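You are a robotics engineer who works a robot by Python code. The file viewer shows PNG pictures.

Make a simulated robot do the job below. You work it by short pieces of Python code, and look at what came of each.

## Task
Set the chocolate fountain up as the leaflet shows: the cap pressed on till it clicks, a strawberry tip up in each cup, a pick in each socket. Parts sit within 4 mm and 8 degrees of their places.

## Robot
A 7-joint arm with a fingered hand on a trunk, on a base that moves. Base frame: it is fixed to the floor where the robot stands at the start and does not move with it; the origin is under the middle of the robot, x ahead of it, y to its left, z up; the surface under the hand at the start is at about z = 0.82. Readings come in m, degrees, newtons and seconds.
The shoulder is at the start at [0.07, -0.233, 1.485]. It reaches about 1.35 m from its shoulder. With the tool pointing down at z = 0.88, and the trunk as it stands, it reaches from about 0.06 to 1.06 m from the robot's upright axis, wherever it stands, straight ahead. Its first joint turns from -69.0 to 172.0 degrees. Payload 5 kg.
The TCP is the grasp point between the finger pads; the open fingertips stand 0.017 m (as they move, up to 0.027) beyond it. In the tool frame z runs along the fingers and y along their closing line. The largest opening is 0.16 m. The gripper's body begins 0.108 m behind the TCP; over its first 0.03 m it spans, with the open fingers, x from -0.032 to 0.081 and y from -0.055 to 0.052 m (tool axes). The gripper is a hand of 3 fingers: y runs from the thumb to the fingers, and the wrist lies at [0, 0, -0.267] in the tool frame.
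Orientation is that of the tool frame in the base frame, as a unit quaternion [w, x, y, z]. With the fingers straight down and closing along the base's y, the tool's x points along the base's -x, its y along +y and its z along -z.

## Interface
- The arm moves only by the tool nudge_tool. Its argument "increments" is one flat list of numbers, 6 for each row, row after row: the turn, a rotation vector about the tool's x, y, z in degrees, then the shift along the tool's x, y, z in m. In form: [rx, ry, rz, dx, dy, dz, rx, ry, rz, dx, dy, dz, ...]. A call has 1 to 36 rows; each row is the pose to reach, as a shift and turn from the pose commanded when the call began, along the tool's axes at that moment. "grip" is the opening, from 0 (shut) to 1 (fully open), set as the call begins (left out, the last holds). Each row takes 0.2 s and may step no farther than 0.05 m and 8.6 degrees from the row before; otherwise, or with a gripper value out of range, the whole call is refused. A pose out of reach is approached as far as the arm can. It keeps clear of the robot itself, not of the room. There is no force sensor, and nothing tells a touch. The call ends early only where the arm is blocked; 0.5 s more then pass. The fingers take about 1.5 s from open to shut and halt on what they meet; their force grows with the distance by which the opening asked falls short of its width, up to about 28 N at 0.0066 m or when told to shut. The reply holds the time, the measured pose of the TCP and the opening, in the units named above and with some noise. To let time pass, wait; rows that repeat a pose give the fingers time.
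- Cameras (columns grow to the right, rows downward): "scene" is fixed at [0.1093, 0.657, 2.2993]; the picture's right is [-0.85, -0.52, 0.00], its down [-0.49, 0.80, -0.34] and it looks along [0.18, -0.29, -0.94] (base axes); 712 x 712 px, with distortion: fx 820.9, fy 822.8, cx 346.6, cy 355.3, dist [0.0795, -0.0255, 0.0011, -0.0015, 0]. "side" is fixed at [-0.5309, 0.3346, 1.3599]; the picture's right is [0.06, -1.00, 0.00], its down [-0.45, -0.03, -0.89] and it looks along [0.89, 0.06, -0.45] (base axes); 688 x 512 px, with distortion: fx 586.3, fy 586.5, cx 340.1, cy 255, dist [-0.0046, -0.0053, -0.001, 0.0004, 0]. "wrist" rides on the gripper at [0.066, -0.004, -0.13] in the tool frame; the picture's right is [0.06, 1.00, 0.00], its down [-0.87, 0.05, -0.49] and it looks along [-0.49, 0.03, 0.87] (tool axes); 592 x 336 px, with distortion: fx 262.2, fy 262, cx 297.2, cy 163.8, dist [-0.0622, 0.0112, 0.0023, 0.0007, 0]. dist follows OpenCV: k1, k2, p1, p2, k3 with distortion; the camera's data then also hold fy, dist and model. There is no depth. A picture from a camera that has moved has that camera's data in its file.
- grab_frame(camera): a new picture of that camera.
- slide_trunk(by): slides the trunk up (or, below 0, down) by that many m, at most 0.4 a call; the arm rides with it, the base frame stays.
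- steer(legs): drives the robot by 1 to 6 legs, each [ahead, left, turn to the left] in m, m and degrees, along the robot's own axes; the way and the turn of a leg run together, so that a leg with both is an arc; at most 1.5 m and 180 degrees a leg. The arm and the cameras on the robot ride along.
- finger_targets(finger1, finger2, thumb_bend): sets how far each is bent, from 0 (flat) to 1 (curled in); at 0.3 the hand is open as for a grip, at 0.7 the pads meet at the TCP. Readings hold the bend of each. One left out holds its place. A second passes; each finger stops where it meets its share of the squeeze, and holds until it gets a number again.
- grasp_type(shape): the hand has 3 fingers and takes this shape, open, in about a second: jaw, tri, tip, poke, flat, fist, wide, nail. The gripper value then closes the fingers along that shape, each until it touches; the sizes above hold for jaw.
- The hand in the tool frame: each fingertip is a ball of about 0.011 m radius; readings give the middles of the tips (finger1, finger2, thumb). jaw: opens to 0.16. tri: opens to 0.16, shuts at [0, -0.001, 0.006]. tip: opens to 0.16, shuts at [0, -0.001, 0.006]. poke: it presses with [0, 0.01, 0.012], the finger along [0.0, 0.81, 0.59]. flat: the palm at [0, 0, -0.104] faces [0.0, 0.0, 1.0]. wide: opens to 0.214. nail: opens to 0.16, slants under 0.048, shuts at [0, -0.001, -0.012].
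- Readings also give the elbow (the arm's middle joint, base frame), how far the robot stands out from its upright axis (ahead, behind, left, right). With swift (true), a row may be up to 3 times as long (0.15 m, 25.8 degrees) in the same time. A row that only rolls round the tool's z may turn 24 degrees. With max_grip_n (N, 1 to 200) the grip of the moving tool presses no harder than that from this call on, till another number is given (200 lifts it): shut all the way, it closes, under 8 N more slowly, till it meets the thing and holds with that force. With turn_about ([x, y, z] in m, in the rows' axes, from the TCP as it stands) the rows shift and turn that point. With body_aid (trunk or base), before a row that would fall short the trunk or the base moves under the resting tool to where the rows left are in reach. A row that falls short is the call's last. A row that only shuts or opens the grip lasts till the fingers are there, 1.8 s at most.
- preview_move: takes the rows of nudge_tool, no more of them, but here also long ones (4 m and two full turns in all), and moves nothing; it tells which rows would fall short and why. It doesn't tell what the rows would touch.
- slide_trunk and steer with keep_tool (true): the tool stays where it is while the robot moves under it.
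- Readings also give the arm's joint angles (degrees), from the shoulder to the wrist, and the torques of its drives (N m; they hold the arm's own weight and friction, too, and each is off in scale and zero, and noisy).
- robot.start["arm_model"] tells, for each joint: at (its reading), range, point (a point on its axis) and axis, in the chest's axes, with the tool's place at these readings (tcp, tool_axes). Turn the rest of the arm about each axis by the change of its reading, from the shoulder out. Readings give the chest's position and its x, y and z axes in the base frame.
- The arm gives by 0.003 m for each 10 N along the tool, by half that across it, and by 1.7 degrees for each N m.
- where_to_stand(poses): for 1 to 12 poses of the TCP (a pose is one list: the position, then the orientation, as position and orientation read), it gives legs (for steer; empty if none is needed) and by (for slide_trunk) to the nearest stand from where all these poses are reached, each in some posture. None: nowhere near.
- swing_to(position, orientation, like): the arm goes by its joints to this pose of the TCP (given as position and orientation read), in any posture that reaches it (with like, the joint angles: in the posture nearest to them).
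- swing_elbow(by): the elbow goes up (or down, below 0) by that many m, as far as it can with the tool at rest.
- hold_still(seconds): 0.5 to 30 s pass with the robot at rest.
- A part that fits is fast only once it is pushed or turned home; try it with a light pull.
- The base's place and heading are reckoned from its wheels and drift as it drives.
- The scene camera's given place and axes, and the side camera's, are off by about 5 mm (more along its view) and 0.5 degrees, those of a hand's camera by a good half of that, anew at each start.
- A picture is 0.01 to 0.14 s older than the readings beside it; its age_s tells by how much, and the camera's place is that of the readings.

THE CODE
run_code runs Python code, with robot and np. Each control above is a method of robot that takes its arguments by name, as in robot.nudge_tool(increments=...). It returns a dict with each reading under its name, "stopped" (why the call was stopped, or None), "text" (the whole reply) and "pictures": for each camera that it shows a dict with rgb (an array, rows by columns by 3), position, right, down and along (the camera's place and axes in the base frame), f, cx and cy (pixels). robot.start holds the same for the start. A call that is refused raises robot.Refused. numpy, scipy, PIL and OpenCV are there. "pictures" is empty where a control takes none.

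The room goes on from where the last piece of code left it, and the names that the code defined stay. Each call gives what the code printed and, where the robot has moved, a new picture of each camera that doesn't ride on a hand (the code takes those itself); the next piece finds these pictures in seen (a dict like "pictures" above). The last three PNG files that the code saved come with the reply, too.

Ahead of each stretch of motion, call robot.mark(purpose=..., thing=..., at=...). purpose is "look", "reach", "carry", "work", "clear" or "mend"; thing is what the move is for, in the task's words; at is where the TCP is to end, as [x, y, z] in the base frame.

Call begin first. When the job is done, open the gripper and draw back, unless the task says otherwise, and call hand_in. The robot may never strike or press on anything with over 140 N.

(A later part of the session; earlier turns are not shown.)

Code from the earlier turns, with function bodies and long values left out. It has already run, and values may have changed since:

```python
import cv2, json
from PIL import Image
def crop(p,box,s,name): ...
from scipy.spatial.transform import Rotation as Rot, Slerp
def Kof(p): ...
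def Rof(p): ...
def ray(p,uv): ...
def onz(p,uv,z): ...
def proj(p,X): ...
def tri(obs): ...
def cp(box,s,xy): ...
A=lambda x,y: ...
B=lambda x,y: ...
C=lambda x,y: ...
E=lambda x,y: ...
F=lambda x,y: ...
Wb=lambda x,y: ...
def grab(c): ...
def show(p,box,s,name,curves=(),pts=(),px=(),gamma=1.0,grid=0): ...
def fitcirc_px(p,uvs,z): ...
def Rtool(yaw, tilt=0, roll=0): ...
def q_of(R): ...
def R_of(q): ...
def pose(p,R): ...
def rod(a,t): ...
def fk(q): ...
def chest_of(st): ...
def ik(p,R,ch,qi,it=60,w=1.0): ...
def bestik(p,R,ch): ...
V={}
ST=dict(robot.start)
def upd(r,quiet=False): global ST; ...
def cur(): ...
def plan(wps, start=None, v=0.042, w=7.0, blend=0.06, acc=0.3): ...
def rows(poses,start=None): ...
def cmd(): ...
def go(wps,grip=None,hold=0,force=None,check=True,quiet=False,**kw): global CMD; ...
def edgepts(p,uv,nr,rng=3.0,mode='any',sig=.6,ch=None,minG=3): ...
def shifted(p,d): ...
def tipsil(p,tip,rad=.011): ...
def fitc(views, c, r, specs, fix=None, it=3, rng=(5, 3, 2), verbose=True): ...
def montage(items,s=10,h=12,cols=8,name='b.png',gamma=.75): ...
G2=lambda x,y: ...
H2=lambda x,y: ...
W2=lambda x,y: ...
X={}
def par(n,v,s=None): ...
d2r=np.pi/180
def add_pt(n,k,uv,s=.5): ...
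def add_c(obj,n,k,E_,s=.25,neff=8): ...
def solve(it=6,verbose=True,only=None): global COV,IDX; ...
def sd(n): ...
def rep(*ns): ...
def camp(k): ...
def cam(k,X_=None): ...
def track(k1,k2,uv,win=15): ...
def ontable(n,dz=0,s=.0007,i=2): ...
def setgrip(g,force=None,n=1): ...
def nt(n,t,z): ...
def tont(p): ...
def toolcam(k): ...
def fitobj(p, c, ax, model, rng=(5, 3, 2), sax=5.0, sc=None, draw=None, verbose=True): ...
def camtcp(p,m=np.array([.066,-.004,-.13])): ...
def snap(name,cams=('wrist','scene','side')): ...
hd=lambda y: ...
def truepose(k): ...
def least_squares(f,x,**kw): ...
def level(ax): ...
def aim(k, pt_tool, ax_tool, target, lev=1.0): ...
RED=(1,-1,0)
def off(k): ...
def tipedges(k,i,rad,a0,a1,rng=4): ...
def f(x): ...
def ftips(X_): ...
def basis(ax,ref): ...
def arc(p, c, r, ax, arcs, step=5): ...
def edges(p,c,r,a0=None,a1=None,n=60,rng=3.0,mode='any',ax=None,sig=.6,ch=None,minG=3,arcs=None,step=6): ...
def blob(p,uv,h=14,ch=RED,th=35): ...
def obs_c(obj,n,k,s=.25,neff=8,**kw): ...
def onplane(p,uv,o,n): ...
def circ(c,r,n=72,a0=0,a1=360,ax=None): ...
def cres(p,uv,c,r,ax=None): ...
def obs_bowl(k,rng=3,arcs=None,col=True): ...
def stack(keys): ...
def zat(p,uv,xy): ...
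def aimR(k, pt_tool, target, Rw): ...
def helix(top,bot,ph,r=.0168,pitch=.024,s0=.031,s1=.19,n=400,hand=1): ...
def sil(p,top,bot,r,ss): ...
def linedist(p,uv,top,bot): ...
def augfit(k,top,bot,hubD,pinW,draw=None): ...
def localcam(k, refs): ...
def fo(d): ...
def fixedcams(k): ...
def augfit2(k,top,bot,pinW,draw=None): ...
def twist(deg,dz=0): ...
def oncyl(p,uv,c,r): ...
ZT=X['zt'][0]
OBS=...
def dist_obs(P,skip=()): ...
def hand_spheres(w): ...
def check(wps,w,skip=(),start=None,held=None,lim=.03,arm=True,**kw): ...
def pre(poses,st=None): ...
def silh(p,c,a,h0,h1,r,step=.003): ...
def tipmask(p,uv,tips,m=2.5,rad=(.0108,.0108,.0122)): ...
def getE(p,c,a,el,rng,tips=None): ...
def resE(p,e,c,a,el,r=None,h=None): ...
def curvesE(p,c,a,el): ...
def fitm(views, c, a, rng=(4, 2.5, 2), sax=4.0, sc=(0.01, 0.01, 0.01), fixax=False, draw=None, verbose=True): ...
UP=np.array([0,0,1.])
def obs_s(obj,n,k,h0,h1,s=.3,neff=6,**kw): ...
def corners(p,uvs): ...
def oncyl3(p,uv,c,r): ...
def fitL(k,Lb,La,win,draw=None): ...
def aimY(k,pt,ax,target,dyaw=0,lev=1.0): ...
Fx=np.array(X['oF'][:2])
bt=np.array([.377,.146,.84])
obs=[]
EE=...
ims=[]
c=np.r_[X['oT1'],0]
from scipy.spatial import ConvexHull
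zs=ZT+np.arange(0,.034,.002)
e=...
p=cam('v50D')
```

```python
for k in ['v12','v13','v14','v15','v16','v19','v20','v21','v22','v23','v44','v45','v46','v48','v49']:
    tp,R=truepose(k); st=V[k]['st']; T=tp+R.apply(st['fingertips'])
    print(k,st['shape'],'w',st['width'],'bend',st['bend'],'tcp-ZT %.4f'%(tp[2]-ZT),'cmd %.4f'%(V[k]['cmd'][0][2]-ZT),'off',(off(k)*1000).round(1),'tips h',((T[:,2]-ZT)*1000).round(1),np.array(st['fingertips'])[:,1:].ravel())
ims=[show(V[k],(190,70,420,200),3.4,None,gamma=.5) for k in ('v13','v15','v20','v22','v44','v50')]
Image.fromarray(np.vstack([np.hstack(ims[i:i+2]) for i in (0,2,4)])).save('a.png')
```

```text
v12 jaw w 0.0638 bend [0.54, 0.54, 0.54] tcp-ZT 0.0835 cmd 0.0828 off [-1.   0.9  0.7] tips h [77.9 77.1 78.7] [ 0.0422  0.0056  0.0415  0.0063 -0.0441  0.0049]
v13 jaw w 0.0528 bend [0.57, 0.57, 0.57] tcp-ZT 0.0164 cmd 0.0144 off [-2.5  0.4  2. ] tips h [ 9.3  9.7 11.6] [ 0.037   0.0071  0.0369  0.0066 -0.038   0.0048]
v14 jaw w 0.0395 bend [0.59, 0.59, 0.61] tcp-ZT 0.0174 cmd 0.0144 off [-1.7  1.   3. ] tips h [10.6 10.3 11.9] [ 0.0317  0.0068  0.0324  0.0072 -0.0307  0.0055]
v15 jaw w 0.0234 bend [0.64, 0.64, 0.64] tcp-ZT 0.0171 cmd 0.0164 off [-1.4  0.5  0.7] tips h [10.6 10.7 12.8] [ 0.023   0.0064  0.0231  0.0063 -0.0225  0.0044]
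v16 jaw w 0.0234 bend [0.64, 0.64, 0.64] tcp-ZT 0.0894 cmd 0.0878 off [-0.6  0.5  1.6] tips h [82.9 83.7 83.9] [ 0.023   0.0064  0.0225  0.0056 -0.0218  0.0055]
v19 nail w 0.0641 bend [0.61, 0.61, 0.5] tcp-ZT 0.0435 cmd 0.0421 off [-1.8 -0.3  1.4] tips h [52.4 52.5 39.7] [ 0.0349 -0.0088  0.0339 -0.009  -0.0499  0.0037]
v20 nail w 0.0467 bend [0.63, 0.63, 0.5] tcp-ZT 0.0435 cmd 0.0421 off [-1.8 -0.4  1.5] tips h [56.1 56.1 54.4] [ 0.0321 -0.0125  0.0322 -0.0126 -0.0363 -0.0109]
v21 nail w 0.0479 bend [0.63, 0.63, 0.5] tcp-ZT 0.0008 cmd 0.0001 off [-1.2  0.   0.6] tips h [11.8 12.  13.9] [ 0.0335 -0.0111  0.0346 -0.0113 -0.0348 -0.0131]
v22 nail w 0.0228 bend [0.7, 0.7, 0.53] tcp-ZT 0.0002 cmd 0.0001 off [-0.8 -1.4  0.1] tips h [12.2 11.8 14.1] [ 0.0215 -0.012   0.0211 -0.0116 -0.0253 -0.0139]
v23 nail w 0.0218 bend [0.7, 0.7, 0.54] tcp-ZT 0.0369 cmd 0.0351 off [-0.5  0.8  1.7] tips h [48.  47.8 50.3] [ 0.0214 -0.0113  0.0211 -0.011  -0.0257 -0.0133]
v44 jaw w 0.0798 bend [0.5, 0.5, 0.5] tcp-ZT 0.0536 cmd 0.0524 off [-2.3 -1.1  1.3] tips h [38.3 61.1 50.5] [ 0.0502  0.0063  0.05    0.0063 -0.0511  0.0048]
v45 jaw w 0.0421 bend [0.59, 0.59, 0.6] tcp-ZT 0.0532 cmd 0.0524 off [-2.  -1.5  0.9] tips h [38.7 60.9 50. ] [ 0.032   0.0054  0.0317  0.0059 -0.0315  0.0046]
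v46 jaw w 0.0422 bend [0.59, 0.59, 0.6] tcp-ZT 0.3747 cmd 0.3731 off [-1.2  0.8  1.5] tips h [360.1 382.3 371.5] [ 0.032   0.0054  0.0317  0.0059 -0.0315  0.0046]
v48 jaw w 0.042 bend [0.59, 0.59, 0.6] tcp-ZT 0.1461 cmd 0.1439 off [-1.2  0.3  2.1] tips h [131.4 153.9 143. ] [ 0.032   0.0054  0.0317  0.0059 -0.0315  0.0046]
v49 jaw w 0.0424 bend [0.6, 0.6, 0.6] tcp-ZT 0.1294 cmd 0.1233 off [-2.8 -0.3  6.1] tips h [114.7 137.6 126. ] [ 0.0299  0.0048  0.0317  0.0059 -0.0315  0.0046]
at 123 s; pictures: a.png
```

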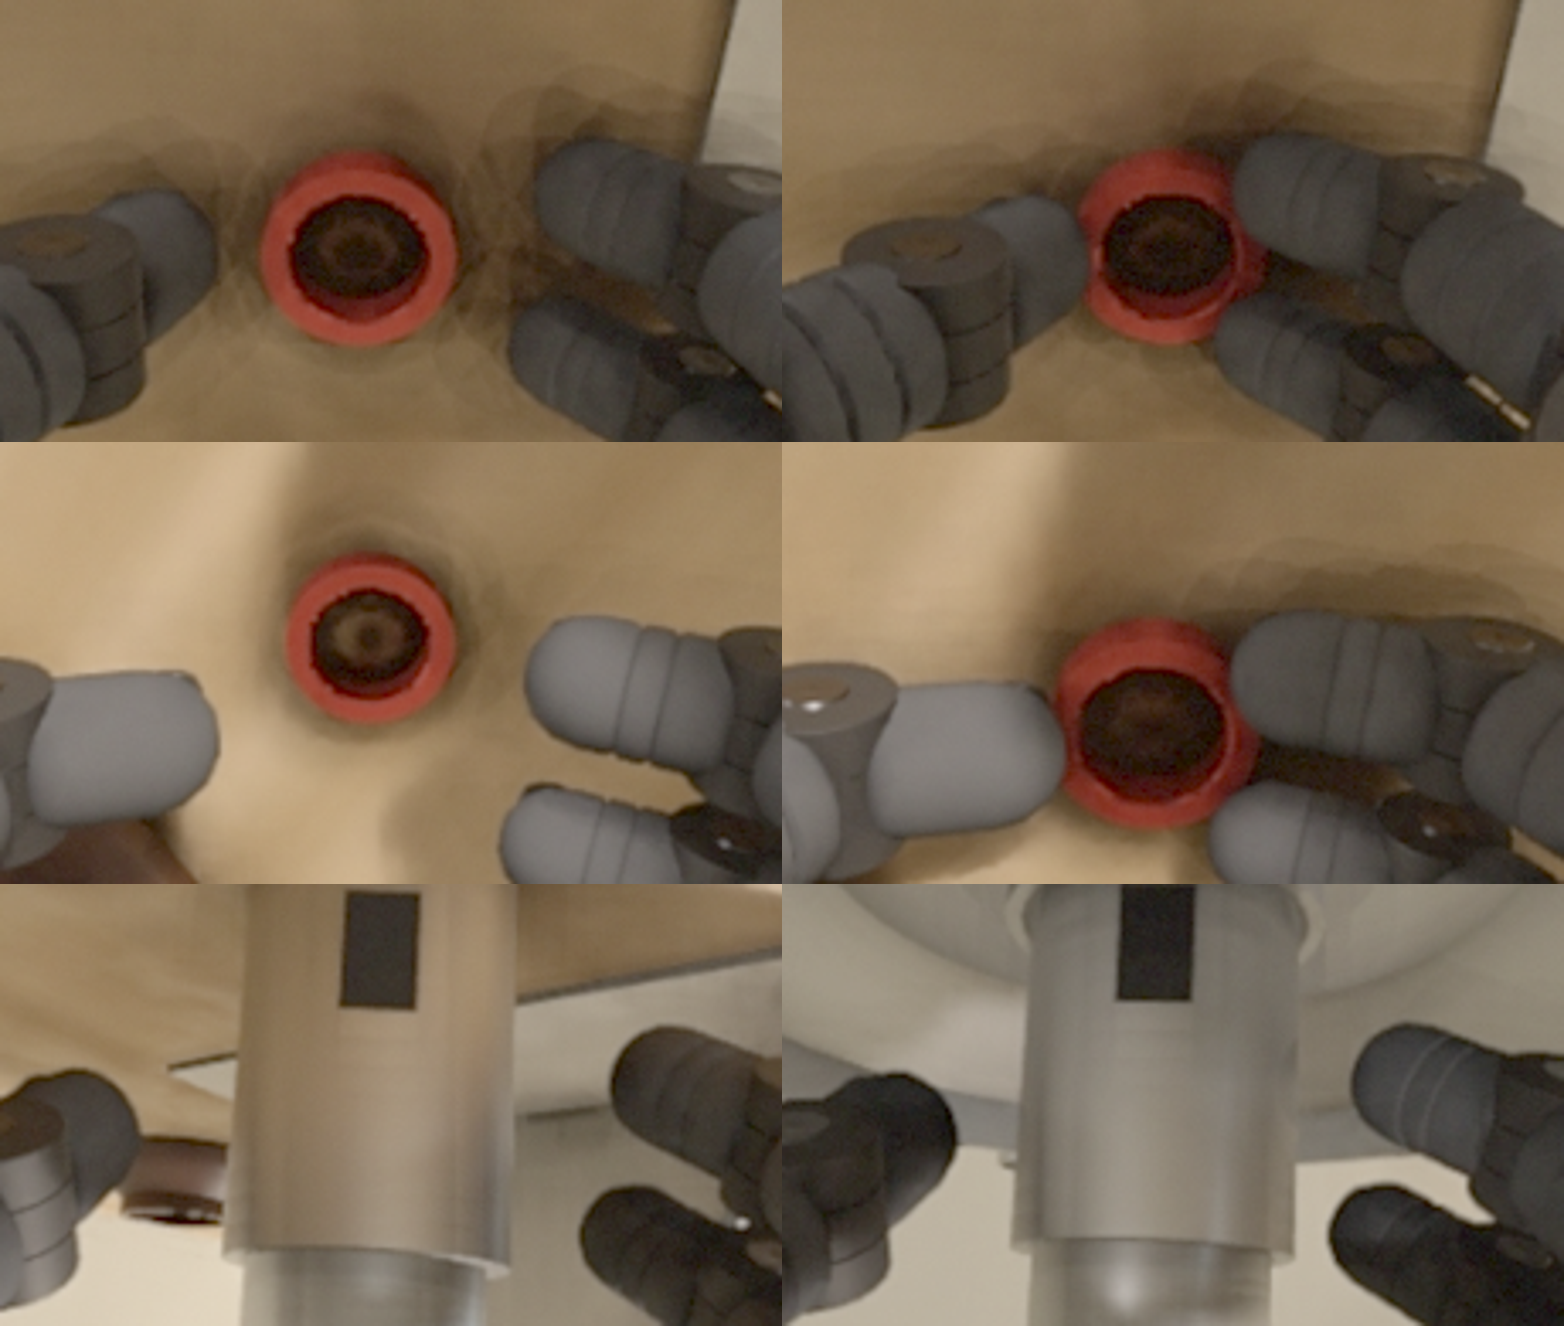

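```python
PHI=np.degrees(np.arctan2(.015,.0682)); PP=np.array([.0071,-.0002,.0053])
def Rp(h,t,roll=0): return Rtool(h,t,roll)*Rot.from_euler('z',PHI,degrees=True)
T1=np.r_[X['oT1'],.8555]
OBS['btier']=[(X['oT1'],.0697,ZT,.830),(X['oT1'],.0645,ZT,.8345),(X['oT1'],.055,ZT,.838),(X['oT1'],.045,ZT,.8415),(X['oT1'],.035,ZT,.845),(X['oT1'],.0247,ZT,.8555)]
OBS['stack']=[(Fx,.0245,.89,.9667),(Fx,.0205,.966,.9896)]
ch=(np.array(ST['chest position']),np.array(ST['chest axes']).T); q0=np.array(ST['joint angles'],float)
for k in ('v44','v46'): print(k,V[k]['st']['joint angles'],V[k]['cmd'][1].apply([0,0,1]))
def stat(p,R,w,skip=(),q=None,ch=None):
    ch=ch or (np.array(ST['chest position']),np.array(ST['chest axes']).T)
    q,e,m,pts=ik(p,R,ch,q if q is not None else np.array(ST['joint angles'],float),it=80); C,Rr,N=hand_spheres(w); P=np.vstack([p+R.apply(C),np.linspace(pts[4],pts[3],6)]); rr=np.r_[Rr,[.06]*6]; N=N+['arm']*6
    near=[(n,round((d-rr).min()*1000),N[np.argmin(d-rr)]) for n,d in dist_obs(P,skip).items() if (d-rr).min()<.03]
    return 'e%.3f m%.0f j%d'%(e,m.min(),m.argmin()+1),q.round(0),near
for t in (42,50):
  for h in (-20,0,20,40,60,80,100,120):
    R=Rp(h,t); print(t,h,*stat(T1-R.apply(PP),R,.07,skip=('btier',)))
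for t in (42,50):
  for h in (20,40,60,80):
    R=Rp(h,t)
    for z in (1.18,.977): print('F',t,h,z,*stat(np.r_[Fx,z]-R.apply(PP),R,.05,skip=('stack',)))
```

```text
v44 [71.6, 65.6, -121.1, 114.1, 2.0, -7.7, -26.5] [-0.1043  0.7609 -0.6405]
v46 [98.2, 106.4, -104.2, 132.9, -36.8, -14.8, 4.0] [ 0.4092  0.6499 -0.6405]
42 -20 e0.000 m15 j4 [  22.  119. -116.  129.  -60.  -95.   94.] [('table', 19, 'tip')]
42 0 e0.000 m8 j4 [  23.  121. -125.  136.  -66. -104.   92.] [('table', 19, 'tip')]
42 20 e0.006 m0 j6 [  28.  123. -140.  141.  -73. -115.   96.] [('table', 19, 'tip')]
42 40 e0.264 m0 j3 [  35.  123. -147.  144.  -84. -115.  127.] [('table', 19, 'tip')]
42 60 e0.058 m0 j4 [ -53.  128.  -33.  144.   78. -110. -172.] [('table', 19, 'tip')]
42 80 e0.006 m0 j4 [ -49.  129.  -22.  144.   43.  -97. -161.] [('table', 19, 'tip')]
42 100 e0.000 m5 j4 [ -42.  131.  -19.  139.   24.  -83. -163.] [('table', 19, 'tip')]
42 120 e0.406 m0 j2 [  53.  147. -147.  142.   84.  -61. -158.] [('table', 19, 'tip')]
50 -20 e0.000 m19 j4 [  23.  115. -122.  125.  -65.  -92.  101.] [('table', 19, 'tip')]
50 0 e0.000 m11 j4 [  24.  117. -134.  133.  -71. -100.  104.] [('ssleeve', 28, 'finger'), ('table', 19, 'tip')]
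50 20 e0.019 m0 j3 [  26.  119. -147.  139.  -84. -110.  116.] [('table', 19, 'tip')]
50 40 e0.411 m0 j3 [  38.  118. -147.  144.  -84. -115.  149.] [('table', 19, 'tip')]
50 60 e0.972 m0 j3 [  67.  103. -147.  144.  -84. -114.  172.] [('table', 19, 'tip')]
50 80 e0.000 m1 j7 [ -55.  129.  -22.  143.   55.  -87. -171.] [('table', 19, 'tip')]
50 100 e0.000 m0 j7 [ -47.  131.  -17.  137.   32.  -75. -172.] [('table', 19, 'tip')]
50 120 e0.447 m0 j2 [  48.  147. -147.  140.   84.  -52. -164.] [('table', 19, 'tip')]
F 42 20 1.18 e0.404 m0 j2 [ 104.  147. -147.  144.   14.  -96.  -20.] []
F 42 20 0.977 e0.530 m0 j2 [  74.  147. -147.  144.   53. -115.  -52.] [('auger', 7, 'tip')]
F 42 40 1.18 e0.552 m0 j2 [ 109.  147. -147.  144.   32.  -93.  -54.] []
F 42 40 0.977 e0.000 m7 j4 [ -34.  130.    7.  137.   16. -104. -123.] [('auger', 7, 'tip')]
F 42 60 1.18 e0.660 m0 j2 [ 109.  147. -147.  144.   47.  -83.  -86.] []
F 42 60 0.977 e0.904 m0 j2 [  55.  147. -147.  144.   84.  -81. -147.] [('auger', 7, 'tip')]
F 42 80 1.18 e0.722 m0 j2 [ 108.  147. -147.  144.   51.  -67. -114.] []
F 42 80 0.977 e0.909 m0 j2 [  70.  147. -147.  144.   84.  -65. -147.] [('auger', 7, 'tip')]
F 50 20 1.18 e0.393 m0 j2 [ 100.  147. -147.  144.   11. -108.  -14.] []
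F 50 20 0.977 e0.056 m0 j6 [ -44.  131.   -6.  142.   68. -115. -143.] [('auger', 7, 'tip')]
F 50 40 1.18 e0.593 m0 j2 [ 106.  147. -147.  144.   40. -105.  -58.] []
F 50 40 0.977 e0.000 m6 j4 [ -40.  125.    9.  138.   35. -101. -141.] [('auger', 7, 'tip')]
F 50 60 1.18 e0.727 m0 j2 [ 104.  147. -147.  144.   63.  -92.  -97.] []
F 50 60 0.977 e0.000 m3 j2 [ -50.  144.    5.  132.   41.  -77. -143.] [('auger', 7, 'tip')]
F 50 80 1.18 e0.799 m0 j2 [ 103.  147. -147.  144.   66.  -69. -123.] []
F 50 80 0.977 e1.032 m0 j2 [  62.  147. -147.  144.   84.  -49. -162.] [('auger', 7, 'tip')]
at 123 s; pictures: none, as the robot has not moved
```

```python
import types
used=set()
for n,f_ in list(globals().items()):
    if isinstance(f_,types.FunctionType) and f_.__globals__ is globals():
        def names(co):
            s=set(i.argval for i in __import__('dis').get_instructions(co) if i.opname=='LOAD_GLOBAL')
            for c_ in co.co_consts:
                if isinstance(c_,types.CodeType): s|=names(c_)
            return s
        g=[x for x in names(f_.__code__) if x in globals() and not callable(globals()[x]) and not isinstance(globals()[x],types.ModuleType)]
        if g: print(n,sorted(g),end='; ')
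```

```text
grab ['robot']; fk ['JA', 'JP', 'T0R', 'T0p', 'q0']; ik ['LIM']; bestik ['SEEDS']; upd ['LOG', 'ST']; cur ['ST']; snap ['MOUNT', 'RM', 'ST', 'V']; cmd ['CMD']; go ['robot']; _go ['robot']; par ['PRI', 'X']; camp ['V', 'd2r']; cam ['V', 'X']; add_pt ['BLK']; add_c ['BLK']; solve ['BLK', 'IDX', 'PRI', 'X', 'd2r']; sd ['COV', 'IDX']; rep ['X']; obs_c ['BLK', 'X']; f ['MOUNT', 'RM', 'TE', 'V', 'X']; track ['V']; ontable ['BLK']; setgrip ['robot']; nt ['NV', 'TV']; tont ['NV', 'TV']; toolcam ['MOUNT', 'V', 'X']; fitobj ['d2r']; camtcp ['RM']; hd ['d2r']; aim ['V']; off ['V']; tipedges ['V']; ftips ['MOUNT', 'RM', 'TE_', 'TIPS', 'V']; stack ['V']; aimR ['V']; fo ['Sx', 'X', 'eI', 'eR', 'ri', 'ro']; fixedcams ['dD', 'dS']; augfit2 ['X']; twist ['Rc0', 'c0', 'hubc', 'lv']; dist_obs ['LF0', 'LFu', 'LFv', 'NV', 'OBS', 'ZT']; check ['ST']; pre ['robot']; fitm ['d2r']; obs_s ['BLK', 'UP', 'X']; fitL ['RS', 'RSP', 'UP', 'V', 'WL', 'X', 'hSh']; aimY ['V']; fn ['BLK']; Rp ['PHI']; stat ['ST'];
at 123 s; pictures: none, as the robot has not moved
```

```python
q0=np.array(robot.start['arm_model']['at'],float); print(q0)
P_,R_,_,_=fk(np.array(ST['joint angles'])); print(np.array(ST['chest position'])+np.array(ST['chest axes']).T@P_,ST['position'])
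for t in (42,50):
  for h in (-20,0,20,40,60,80,100,120):
    R=Rp(h,t); print(t,h,*stat(T1-R.apply(PP),R,.07,skip=('btier','table')))
for t in (42,50):
  for h in (20,40,60,80):
    R=Rp(h,t)
    for z in (1.18,.977): print('F',t,h,z,*stat(np.r_[Fx,z]-R.apply(PP),R,.05,skip=('stack',)))
```

```text
[  97.09  -13.69 -102.74  114.83  -74.15    0.17  127.79]
[0.692  0.0033 0.9542] [0.6944, 0.0058, 0.9517]
42 -20 e0.107 m0 j6 [  27.   38.  -78.  125.    9. -115.   48.] []
42 0 e0.000 m1 j6 [  38.   44.  -96.  129.    9. -114.   44.] []
42 20 e0.000 m11 j4 [  44.   50. -102.  133.  -11. -100.   51.] []
42 40 e0.000 m10 j4 [-19.  30. -39. 134.  59. -61. -84.] []
42 60 e0.000 m9 j4 [ 27.  64. -93. 135.  33. -57. -28.] []
42 80 e0.000 m11 j4 [ 34.  71. -93. 133.   7. -40. -20.] []
42 100 e0.000 m15 j4 [ 41.  73. -93. 129.  -9. -22. -24.] []
42 120 e0.000 m20 j4 [ 47.  72. -93. 124. -23.  -6. -33.] []
50 -20 e0.163 m0 j6 [  31.   36.  -85.  123.    4. -115.   56.] []
50 0 e0.045 m0 j6 [  41.   41. -101.  127.   -1. -115.   56.] [('ssleeve', 28, 'finger')]
50 20 e0.000 m13 j4 [ -28.   -0.  -26.  131.   63.  -38. -103.] []
50 40 e0.000 m11 j4 [-21.  33. -43. 133.  58. -49. -79.] []
50 60 e0.000 m11 j4 [ 19.  62. -91. 133.  49. -47. -43.] []
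50 80 e0.000 m13 j4 [ 28.  71. -93. 131.  21. -31. -31.] []
50 100 e0.000 m17 j4 [ 36.  74. -93. 127.   2. -14. -30.] []
50 120 e0.000 m23 j4 [ 44.  74. -93. 121. -15.   3. -37.] []
F 42 20 1.18 e0.000 m6 j5 [ 96.  86. -97. 138. -78. -41.  85.] []
F 42 20 0.977 e0.000 m16 j4 [ 60.  84. -92. 128. -36. -57.  57.] [('auger', 7, 'tip')]
F 42 40 1.18 e0.000 m9 j4 [ 83.  97. -86. 135. -54. -29.  47.] []
F 42 40 0.977 e0.000 m18 j4 [ 57.  91. -93. 126. -16. -38.  25.] [('auger', 7, 'tip')]
F 42 60 1.18 e0.000 m14 j4 [ 83. 101. -88. 130. -45. -11.  22.] []
F 42 60 0.977 e0.000 m22 j4 [ 58.  94. -93. 122. -14. -18.   8.] [('auger', 7, 'tip')]
F 42 80 1.18 e0.000 m21 j4 [ 82. 101. -87. 123. -45.   7.   2.] []
F 42 80 0.977 e0.000 m29 j4 [ 60.  94. -93. 115. -19.   2.  -8.] [('auger', 7, 'tip')]
F 50 20 1.18 e0.000 m4 j4 [ 86.  88. -91. 140. -72. -52.  83.] []
F 50 20 0.977 e0.000 m15 j4 [ 51.  85. -92. 129.  -3. -64.  31.] [('auger', 7, 'tip')]
F 50 40 1.18 e0.000 m7 j4 [ 79. 101. -90. 137. -37. -35.  37.] []
F 50 40 0.977 e0.000 m17 j4 [ 49.  91. -93. 127.   6. -40.  12.] [('auger', 7, 'tip')]
F 50 60 1.18 e0.000 m13 j4 [ 79. 105. -91. 131. -30. -12.  16.] []
F 50 60 0.977 e0.000 m23 j4 [ 51.  95. -94. 121.   2. -16.   1.] [('auger', 7, 'tip')]
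F 50 80 1.18 e0.000 m21 j4 [ 79. 104. -89. 123. -32.  10.  -1.] []
F 50 80 0.977 e0.000 m30 j4 [ 54.  95. -94. 114.  -6.   6. -10.] [('auger', 7, 'tip')]
at 123 s; pictures: none, as the robot has not moved
```

```python
p0,R0=cmd(); zt=R0.apply([0,0,1]); Rg=Rp(80,50); print(hd(80))
OFF=np.array([-.0015,0,.0015])
pg=T1-Rg.apply(PP)-OFF
W=[(p0-zt*.075+[0,0,.005],R0,.025,.04),(np.array([.50,.02,.985]),Rp(55,47),None,.08),(pg-hd(80)*.025+[0,0,.025],Rg)]
ps=check(W,.07); pre(ps)
```

```text
[0.1736 0.9848 0.    ]
14 rows; near: [('bowl', 16, 'finger', 0), ('auger', 18, 'tip', 0), ('btier', 24, 'tip', 13), ('stack', 10, 'tip', 0)] joint margin 3 j4 row 7 [  41.   74. -110.  134.   26.  -31.  -31.]
every row is in reach
at 123 s; pictures: scene, side
```

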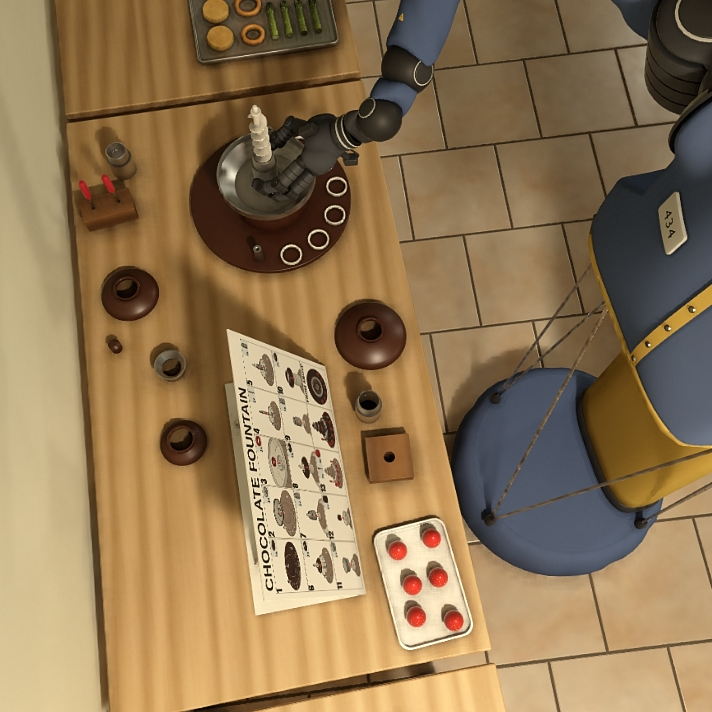

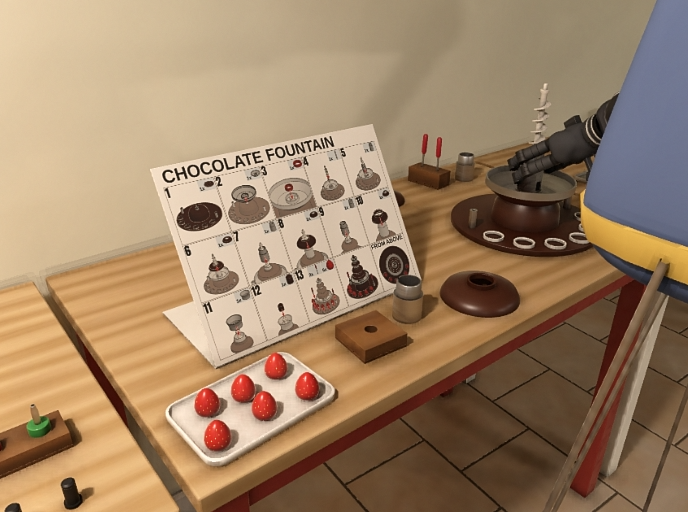

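```python
W=[(p0-zt*.07+[0,0,.003],Rtool(33,48),.025,.04),(np.array([.50,.05,.955]),Rp(68,46),None,.08),(pg-hd(80)*.025+[0,0,.025],Rg)]
ps=check(W,.07)
robot.mark(purpose='reach',thing='big tier',at=list(map(float,pg)))
go(W,grip=.47); snap('v51')
p=cam('v51'); c=np.r_[X['oT1'],0]
show(p,(100,0,500,230),3.8,'a.png',gamma=.6,curves=[circ(c+[0,0,.8555],.0247,60),circ(c+[0,0,.8475],.0247,60),circ(c+[0,0,.8555],.021,60),circ(c+[0,0,ZT],.0695,90)]); print(off('v51'))
```

```text
14 rows; near: [('bowl', 16, 'finger', 0), ('auger', 18, 'tip', 0), ('btier', 24, 'tip', 13), ('stack', 10, 'tip', 0)] joint margin 8 j4 row 6 [  41.   74. -110.  134.   27.  -31.  -31.]
t 126.8 pos [0.371, 0.1238, 0.8876] q [0.29, -0.505, 0.754, 0.303] w 0.0747 stopped None 
   joints [53.1, 72.4, -124.8, 134.6, 31.4, -31.6, -30.8] chest z 1.4822 tips [[0.0148, 0.0475, 0.0064], [-0.0144, 0.0485, 0.0055], [-0.0003, -0.0483, 0.0046]]
   rows 14 err mm [-0.8 -1.6 -0.2] deg [-0.38  0.1   0.04]
[-0.0004 -0.0011  0.    ]
at 127 s; pictures: scene, side, a.png
```

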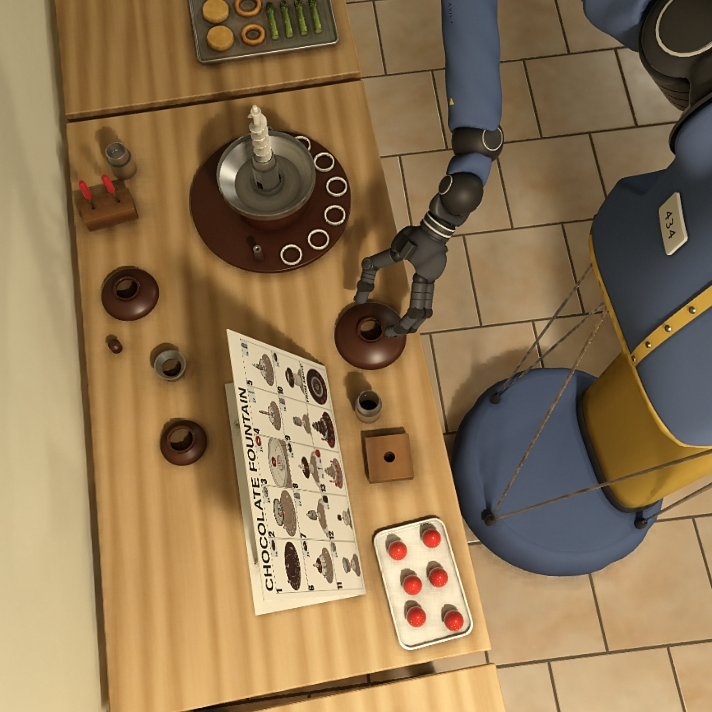

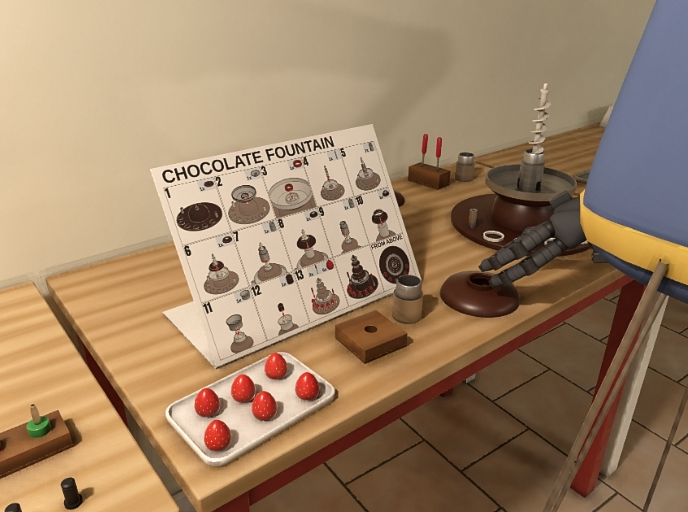

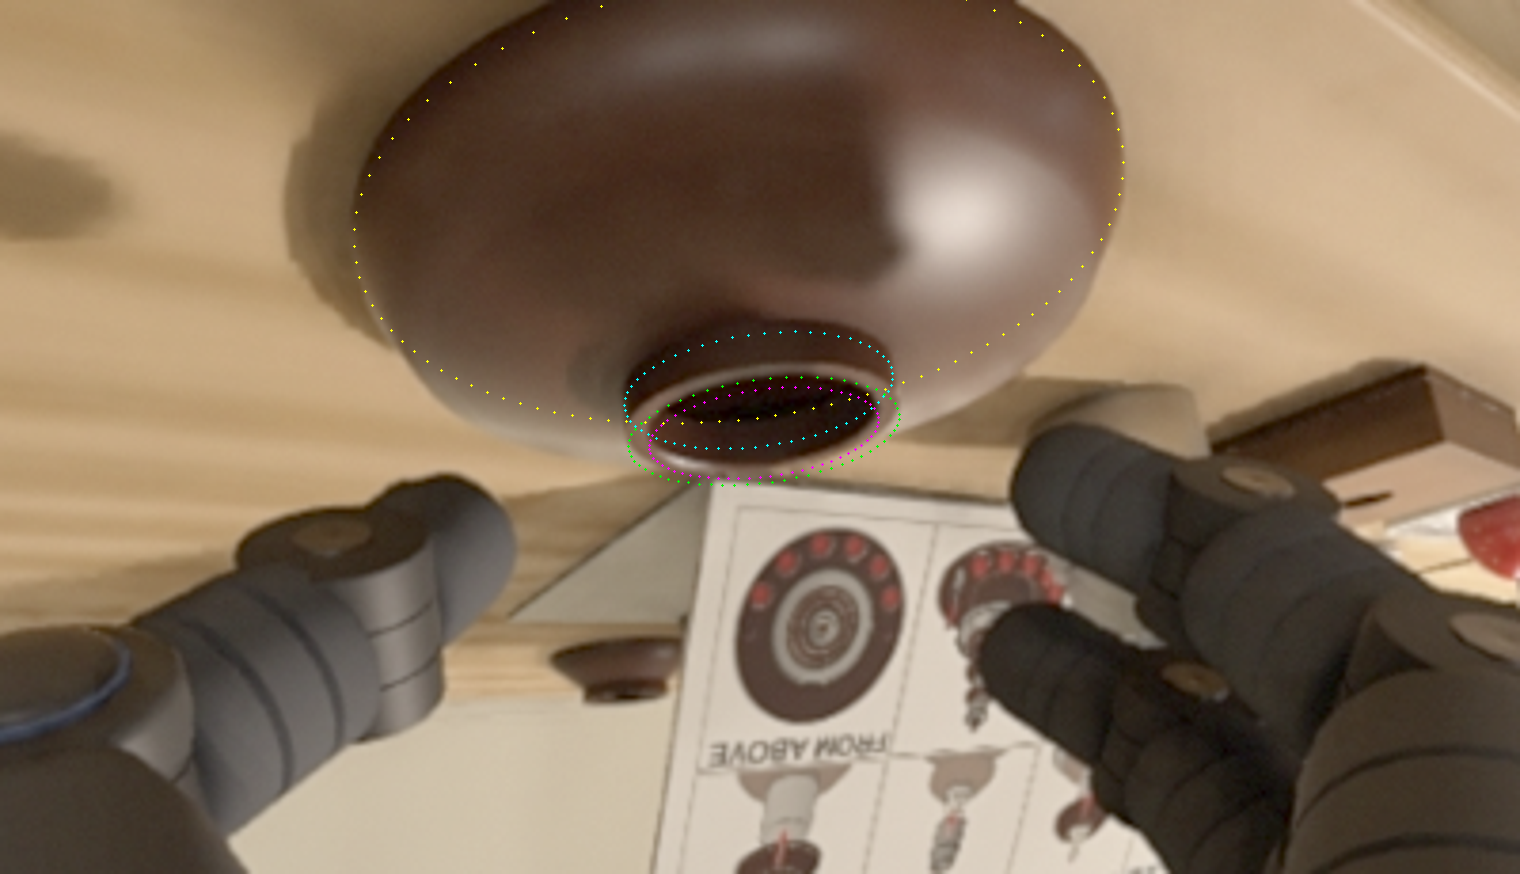

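```python
k='v51'
for it in range(2):
    e1=obs_c('oT1','T1top',k,mode='ridge',rng=4 if it==0 else 2.5,minG=10,step=5)
    e2=obs_c('oT1','T1rim',k,rng=4 if it==0 else 2.5,arcs=[(-85,85)],mode='out',ch=(.3,.6,.1),step=3)
    solve(verbose=it)
print(X['oT1'],X['T1top'],X['T1rim'],X['e_v51'])
p=cam(k); c=np.r_[X['oT1'],0]; zt1=X['T1top'][0]
show(p,(180,0,410,140),6.5,'a.png',gamma=.55,px=np.vstack([e1,e2]),curves=[circ(c+[0,0,zt1],.0247,60),circ(c+[0,0,zt1-.008],.0247,60),circ(c+[0,0,zt1],.021,60),circ(c+[0,0,ZT],.0695,90)]); print(off('v51'))
# far silhouette
uv=np.array([cp((100,0),3.8,q) for q in [(400,350),(430,390),(480,425),(540,450),(600,464),(940,420),(1000,385),(1050,335),(1090,275)]])
tg=np.gradient(uv,axis=0); tg[4]=tg[3]; tg[5]=tg[6]; tg/=np.linalg.norm(tg,axis=1)[:,None]; e=edgepts(p,uv,np.c_[tg[:,1],-tg[:,0]],3,'any',minG=1.5)
zs=ZT+np.arange(0,.030,.002); print(((zs-ZT)*1000).round(0))
for q in e: print(q.round(1),np.array([np.linalg.norm(onz(p,q,z)[:2]-c[:2])*1000 for z in zs]).round(1))
```

```text
cost 560.8 it 5
wrist [-0.7  2.2 -4.6] [-0.06 -0.14 -0.08] +- [0.3 0.2 0.3] [0.05 0.05 0.04]
scene [-0.9  1.5 -3. ] [-0.24 -0.1  -0.2 ] +- [2.8 2.4 1.2] [0.09 0.1  0.16]
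side [-2.5  3.2 -3.4] [-0.41  0.1  -0.57] +- [3.1 1.8 1.9] [0.09 0.15 0.12]
bad []
[0.3732 0.1497] [0.8549 0.0233] [0.8208 0.0697] [ 0.0002  0.0012  0.0002 -0.0015 -0.     -0.0012]
[-0.0003 -0.0007  0.0013]
[ 0.  2.  4.  6.  8. 10. 12. 14. 16. 18. 20. 22. 24. 26. 28.]
[204.5  91.8] [73.6 71.6 69.9 68.2 66.8 65.6 64.6 63.7 63.2 62.8 62.7 62.8 63.1 63.7 64.5]
[212.5 102.4] [80.5 77.6 74.9 72.3 69.9 67.6 65.5 63.7 62.1 60.7 59.6 58.8 58.3 58.1 58.2]
[226.8 109.5] [84.  80.4 76.9 73.5 70.2 67.1 64.1 61.3 58.7 56.4 54.4 52.6 51.2 50.2 49.6]
[241.5 118.4] [97.3 92.8 88.4 84.  79.7 75.4 71.3 67.2 63.3 59.6 56.  52.7 49.7 46.9 44.6]
[257.3 121.8] [103.   98.1  93.1  88.2  83.4  78.5  73.7  69.   64.4  59.8  55.4  51.1  47.   43.1  39.5]
[346.3 109.3] [101.3  96.4  91.5  86.7  81.9  77.1  72.4  67.8  63.3  58.8  54.5  50.4  46.4  42.7  39.4]
[362.7 100.9] [95.4 91.  86.7 82.5 78.3 74.3 70.3 66.5 62.8 59.2 55.9 52.9 50.1 47.6 45.6]
[377.4  89. ] [86.8 83.2 79.8 76.5 73.2 70.2 67.3 64.6 62.1 59.8 57.8 56.1 54.7 53.6 53. ]
[387.6  72.7] [76.1 73.7 71.5 69.4 67.6 65.9 64.4 63.1 62.1 61.3 60.8 60.5 60.6 60.8 61.4]
at 127 s; pictures: a.png
```

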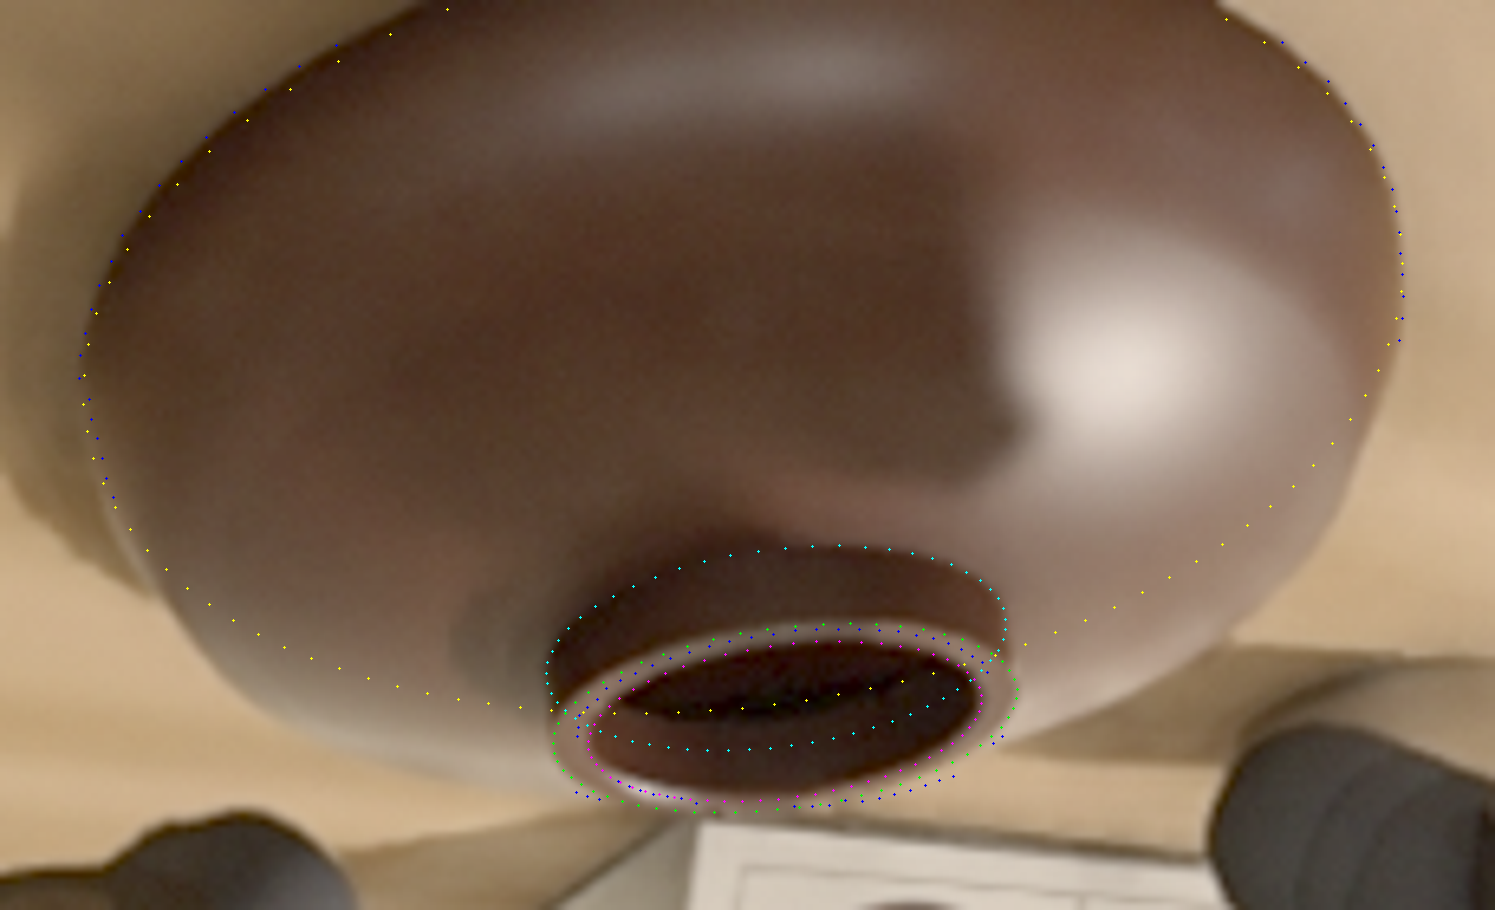

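```python
for k in ['v15','v16','v17','v22','v23','v24','v45','v46','v47','v48']: print(k,V[k]['st']['time'],end='; ')
print()
for k in ('v15','v16','v22','v23','v24'):
    p=toolcam(k); tips=np.array(V[k]['st']['fingertips']); tp,R=truepose('v15' if k in('v15','v16') else 'v22'); o='oRing' if k in('v15','v16') else 'oRing2'
    c_=R.inv().apply(np.r_[X[o],ZT]-tp); a_=R.inv().apply(UP)
    els=[('c',.009,.0122,dict(ch=RED,mode='out',minG=2,arcs=[(-70,70)])),('c',.009,.0172,dict(ch=RED,mode='in',minG=2,arcs=[(140,220)])),('c',0,.0172,dict(ch=RED,mode='in',minG=2,arcs=[(-50,50)]))]
    print(k,end=' '); fitm([(p,els,tips,1)],c_,a_,rng=(5,3,2),sax=5,sc=(.001,.001,.005))
ims=[show(V[k],(250,100,350,175),5,None,gamma=.6) for k in ('v15','v16','v22','v23')]
Image.fromarray(np.vstack([np.hstack(ims[:2]),np.hstack(ims[2:])])).save('a.png')
w45=corners(V['v45'],[(288,70),(312,70),(311,105),(288,104)]) 
for k in ('v45','v46','v47','v48'):
    g=V[k]['rgb'][40:130,270:330].astype(float).mean(2); m=g<np.percentile(g,10)+8; ys,xs=np.nonzero(m); print(k,xs.mean()+270,ys.mean()+40,m.sum())
```

```text
v15 38.0; v16 39.9; v17 43.4; v22 53.1; v23 54.5; v24 58.0; v45 109.6; v46 114.0; v47 117.5; v48 120.3; 
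v15 bottom [-0.0005  0.0027  0.0181] axis [ 0.027  -0.0006 -0.9996] n [[24, 11, 15]] mad 0.13 sd [0.35 0.23 0.68 0.78 1.39]
v16 bottom [-0.0011  0.0025  0.0204] axis [ 0.0369 -0.0304 -0.9989] n [[24, 12, 14]] mad 0.16 sd [0.41 0.28 0.82 0.97 1.68]
v22 bottom [ 0.0002 -0.0002  0.0022] axis [ 0.0316 -0.0268 -0.9991] n [[24, 13, 14]] mad 0.10 sd [0.36 0.2  0.61 0.74 1.23]
v23 bottom [-0.0001 -0.0002  0.0034] axis [ 0.0495 -0.0034 -0.9988] n [[24, 12, 16]] mad 0.12 sd [0.31 0.2  0.56 0.69 1.21]
v24 bottom [ 0.0005 -0.0002  0.0022] axis [ 0.0319 -0.0137 -0.9994] n [[24, 12, 16]] mad 0.10 sd [0.29 0.18 0.52 0.64 1.07]
v45 303.46927374301674 89.45670391061452 716
v46 303.52646638054364 89.31473533619456 699
v47 303.5238095238095 89.35930735930737 693
v48 300.6739380022962 80.0516647531573 871
at 127 s; pictures: a.png
```

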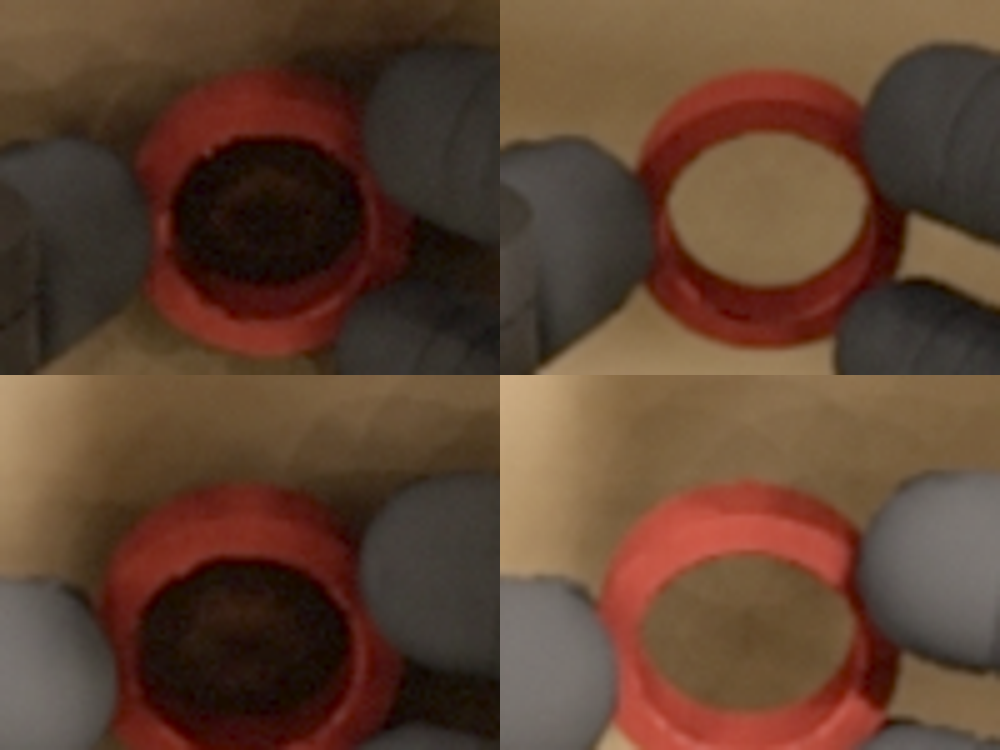

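```python
HT=.0340
def tierEls(Rr,H,rimarcs=[(-80,80)]):
    return [('c',0,Rr,dict(arcs=rimarcs,mode='any',minG=3,step=3)),('c',H,.0248,dict(arcs=[(-70,70)],mode='in',minG=4,rng=2.)),('c',H,.0211,dict(arcs=[(-75,75),(120,240)],mode='out',minG=4,rng=2.))]
k='v51'; p=toolcam(k); tp,R=truepose(k); tips=np.array(V[k]['st']['fingertips'])
b0=R.inv().apply(np.r_[X['oT1'],.8208]-tp); a0=R.inv().apply(UP)
b,a=fitm([(p,tierEls(.0698,HT),tips,1)],b0,a0,rng=(2.5,2,2),sax=.5,draw='a.png')
print('world',tp+R.apply(b),R.apply(a),'top',tp+R.apply(b+a*HT))
cv=[circ(t,r,40,ax=t-p['position']) for t,r in zip(tips,(.0103,.0103,.0117))]
show(p,(180,90,420,210),6,'b.png',curves=cv,gamma=.6)
T1b,T1a=b,a
```

```text
bottom [ 0.0356 -0.0049  0.0641] axis [-0.7455  0.1563 -0.6479] n [[34, 23, 47]] mad 0.11 sd [0.13 0.12 0.18 0.21 0.16]
world [0.3731 0.1505 0.8203] [ 0.0071 -0.0017  1.    ] top [0.3734 0.1504 0.8543]
at 127 s; pictures: a.png, b.png
```

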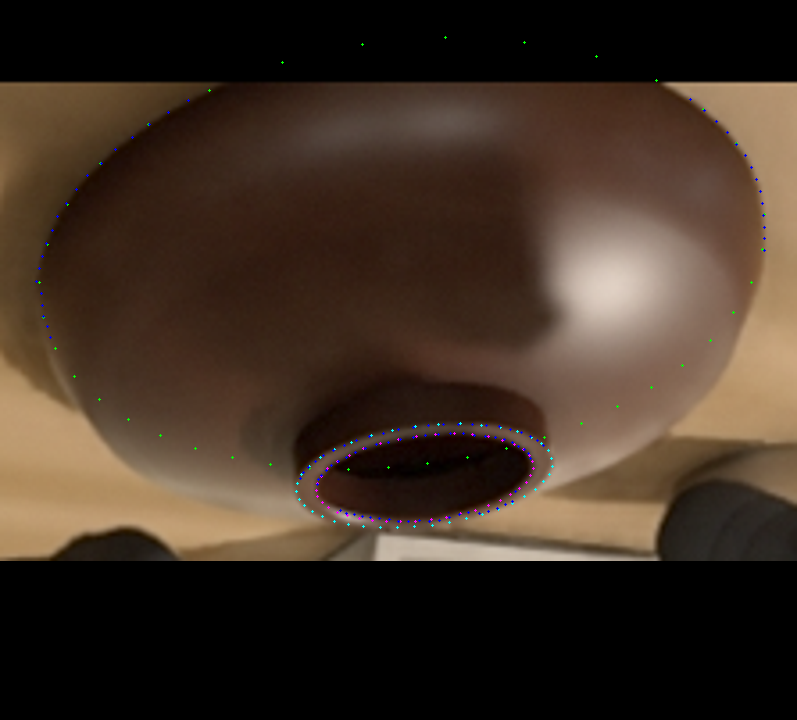

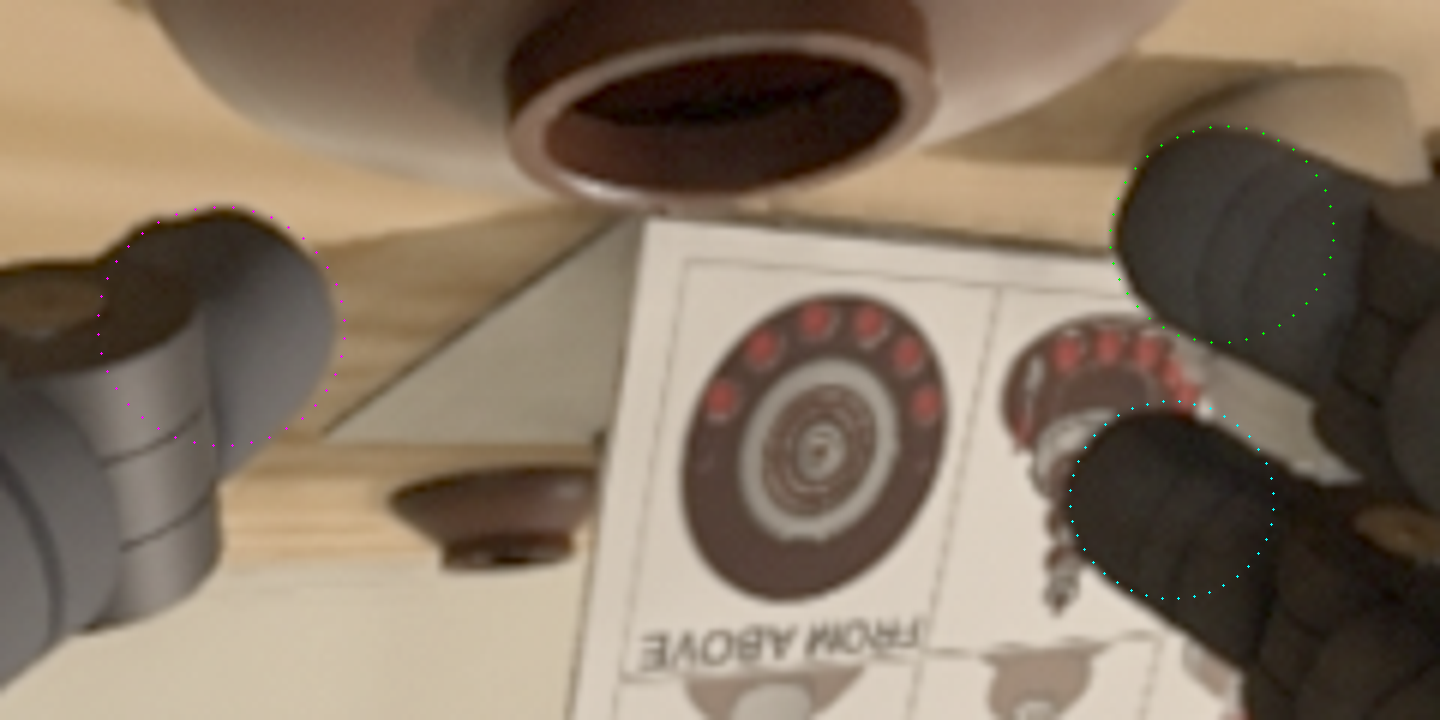

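```python
PP=np.array([.0077,.0005,.0052]); Rg=Rp(80,50,0)
for rl in (-1,0,1):
    R_=Rp(80,50,rl); print(rl,(R_.apply([[.015,.0332,.0058],[0,-.0332,.0047]]-PP)*1000).round(1).tolist())
top=tp+R.apply(T1b+T1a*HT)
```

```text
-1 [[-32.8, 6.6, -0.8], [33.9, -6.7, 0.9]]
0 [[-32.9, 6.2, -0.5], [34.0, -6.2, 0.5]]
1 [[-33.0, 5.8, -0.1], [34.1, -5.7, 0.1]]
at 127 s; pictures: none, as the robot has not moved
```

```python
pg,Rgc=aimR('v51',PP,top+[0,0,.0010],Rg)
print(pg, (Rgc*cmd()[1].inv()).as_rotvec()/d2r)
go([(pg+[0,0,.008]-hd(80)*.002,Rgc,.02,.008),(pg,Rgc,.006)],grip=.365,force=7); snap('v52')
k='v52'; p=toolcam(k); tp,R=truepose(k); tips=np.array(V[k]['st']['fingertips'])
b0=R.inv().apply(top-[0,0,HT]-tp); a0=R.inv().apply(UP)
b,a=fitm([(p,tierEls(.0698,HT),tips,1)],b0,a0,rng=(3.5,2,2),sax=1,draw='a.png')
def rel(tips,b,a,H):
    d=tips-(b+a*H); h=d@a; return 'h',(h*1000).round(1),'r',(np.linalg.norm(d-h[:,None]*a,axis=1)*1000).round(1)
print(rel(tips,b,a,HT),'PP rel',(R.apply(PP-(b+a*HT))*1000).round(1),off(k),ST['joint torques'])
show(p,(130,20,470,220),4.4,'b.png',gamma=.6)
```

```text
[0.3759 0.1515 0.863 ] [ 0.3526 -0.0509 -0.0551]
t 128.3 pos [0.3731, 0.1511, 0.8661] q [0.296, -0.504, 0.751, 0.308] w 0.0582 stopped None 
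   joints [48.9, 69.2, -119.4, 131.2, 30.8, -31.8, -30.0] chest z 1.4817 tips [[0.0148, 0.0398, 0.0069], [-0.0154, 0.0401, 0.0076], [-0.0009, -0.0401, 0.0038]]
   rows 5 err mm [-2.8 -0.4  3.1] deg [ 0.18 -0.15  0.14]
bottom [ 0.0355 -0.0061  0.0282] axis [-0.7478  0.1599 -0.6444] n [[31, 23, 47]] mad 0.20 sd [0.14 0.08 0.13 0.26 0.15]
('h', array([ 2.5, 24.7,  3.5]), 'r', array([40.7, 41.3, 40.8])) PP rel [-0.5  0.9  2.6] [-0.0019 -0.0004  0.0028] [16.62, 20.65, 6.19, 12.26, 1.29, 0.17, 0.13]
at 128 s; pictures: scene, side, a.png, b.png
```

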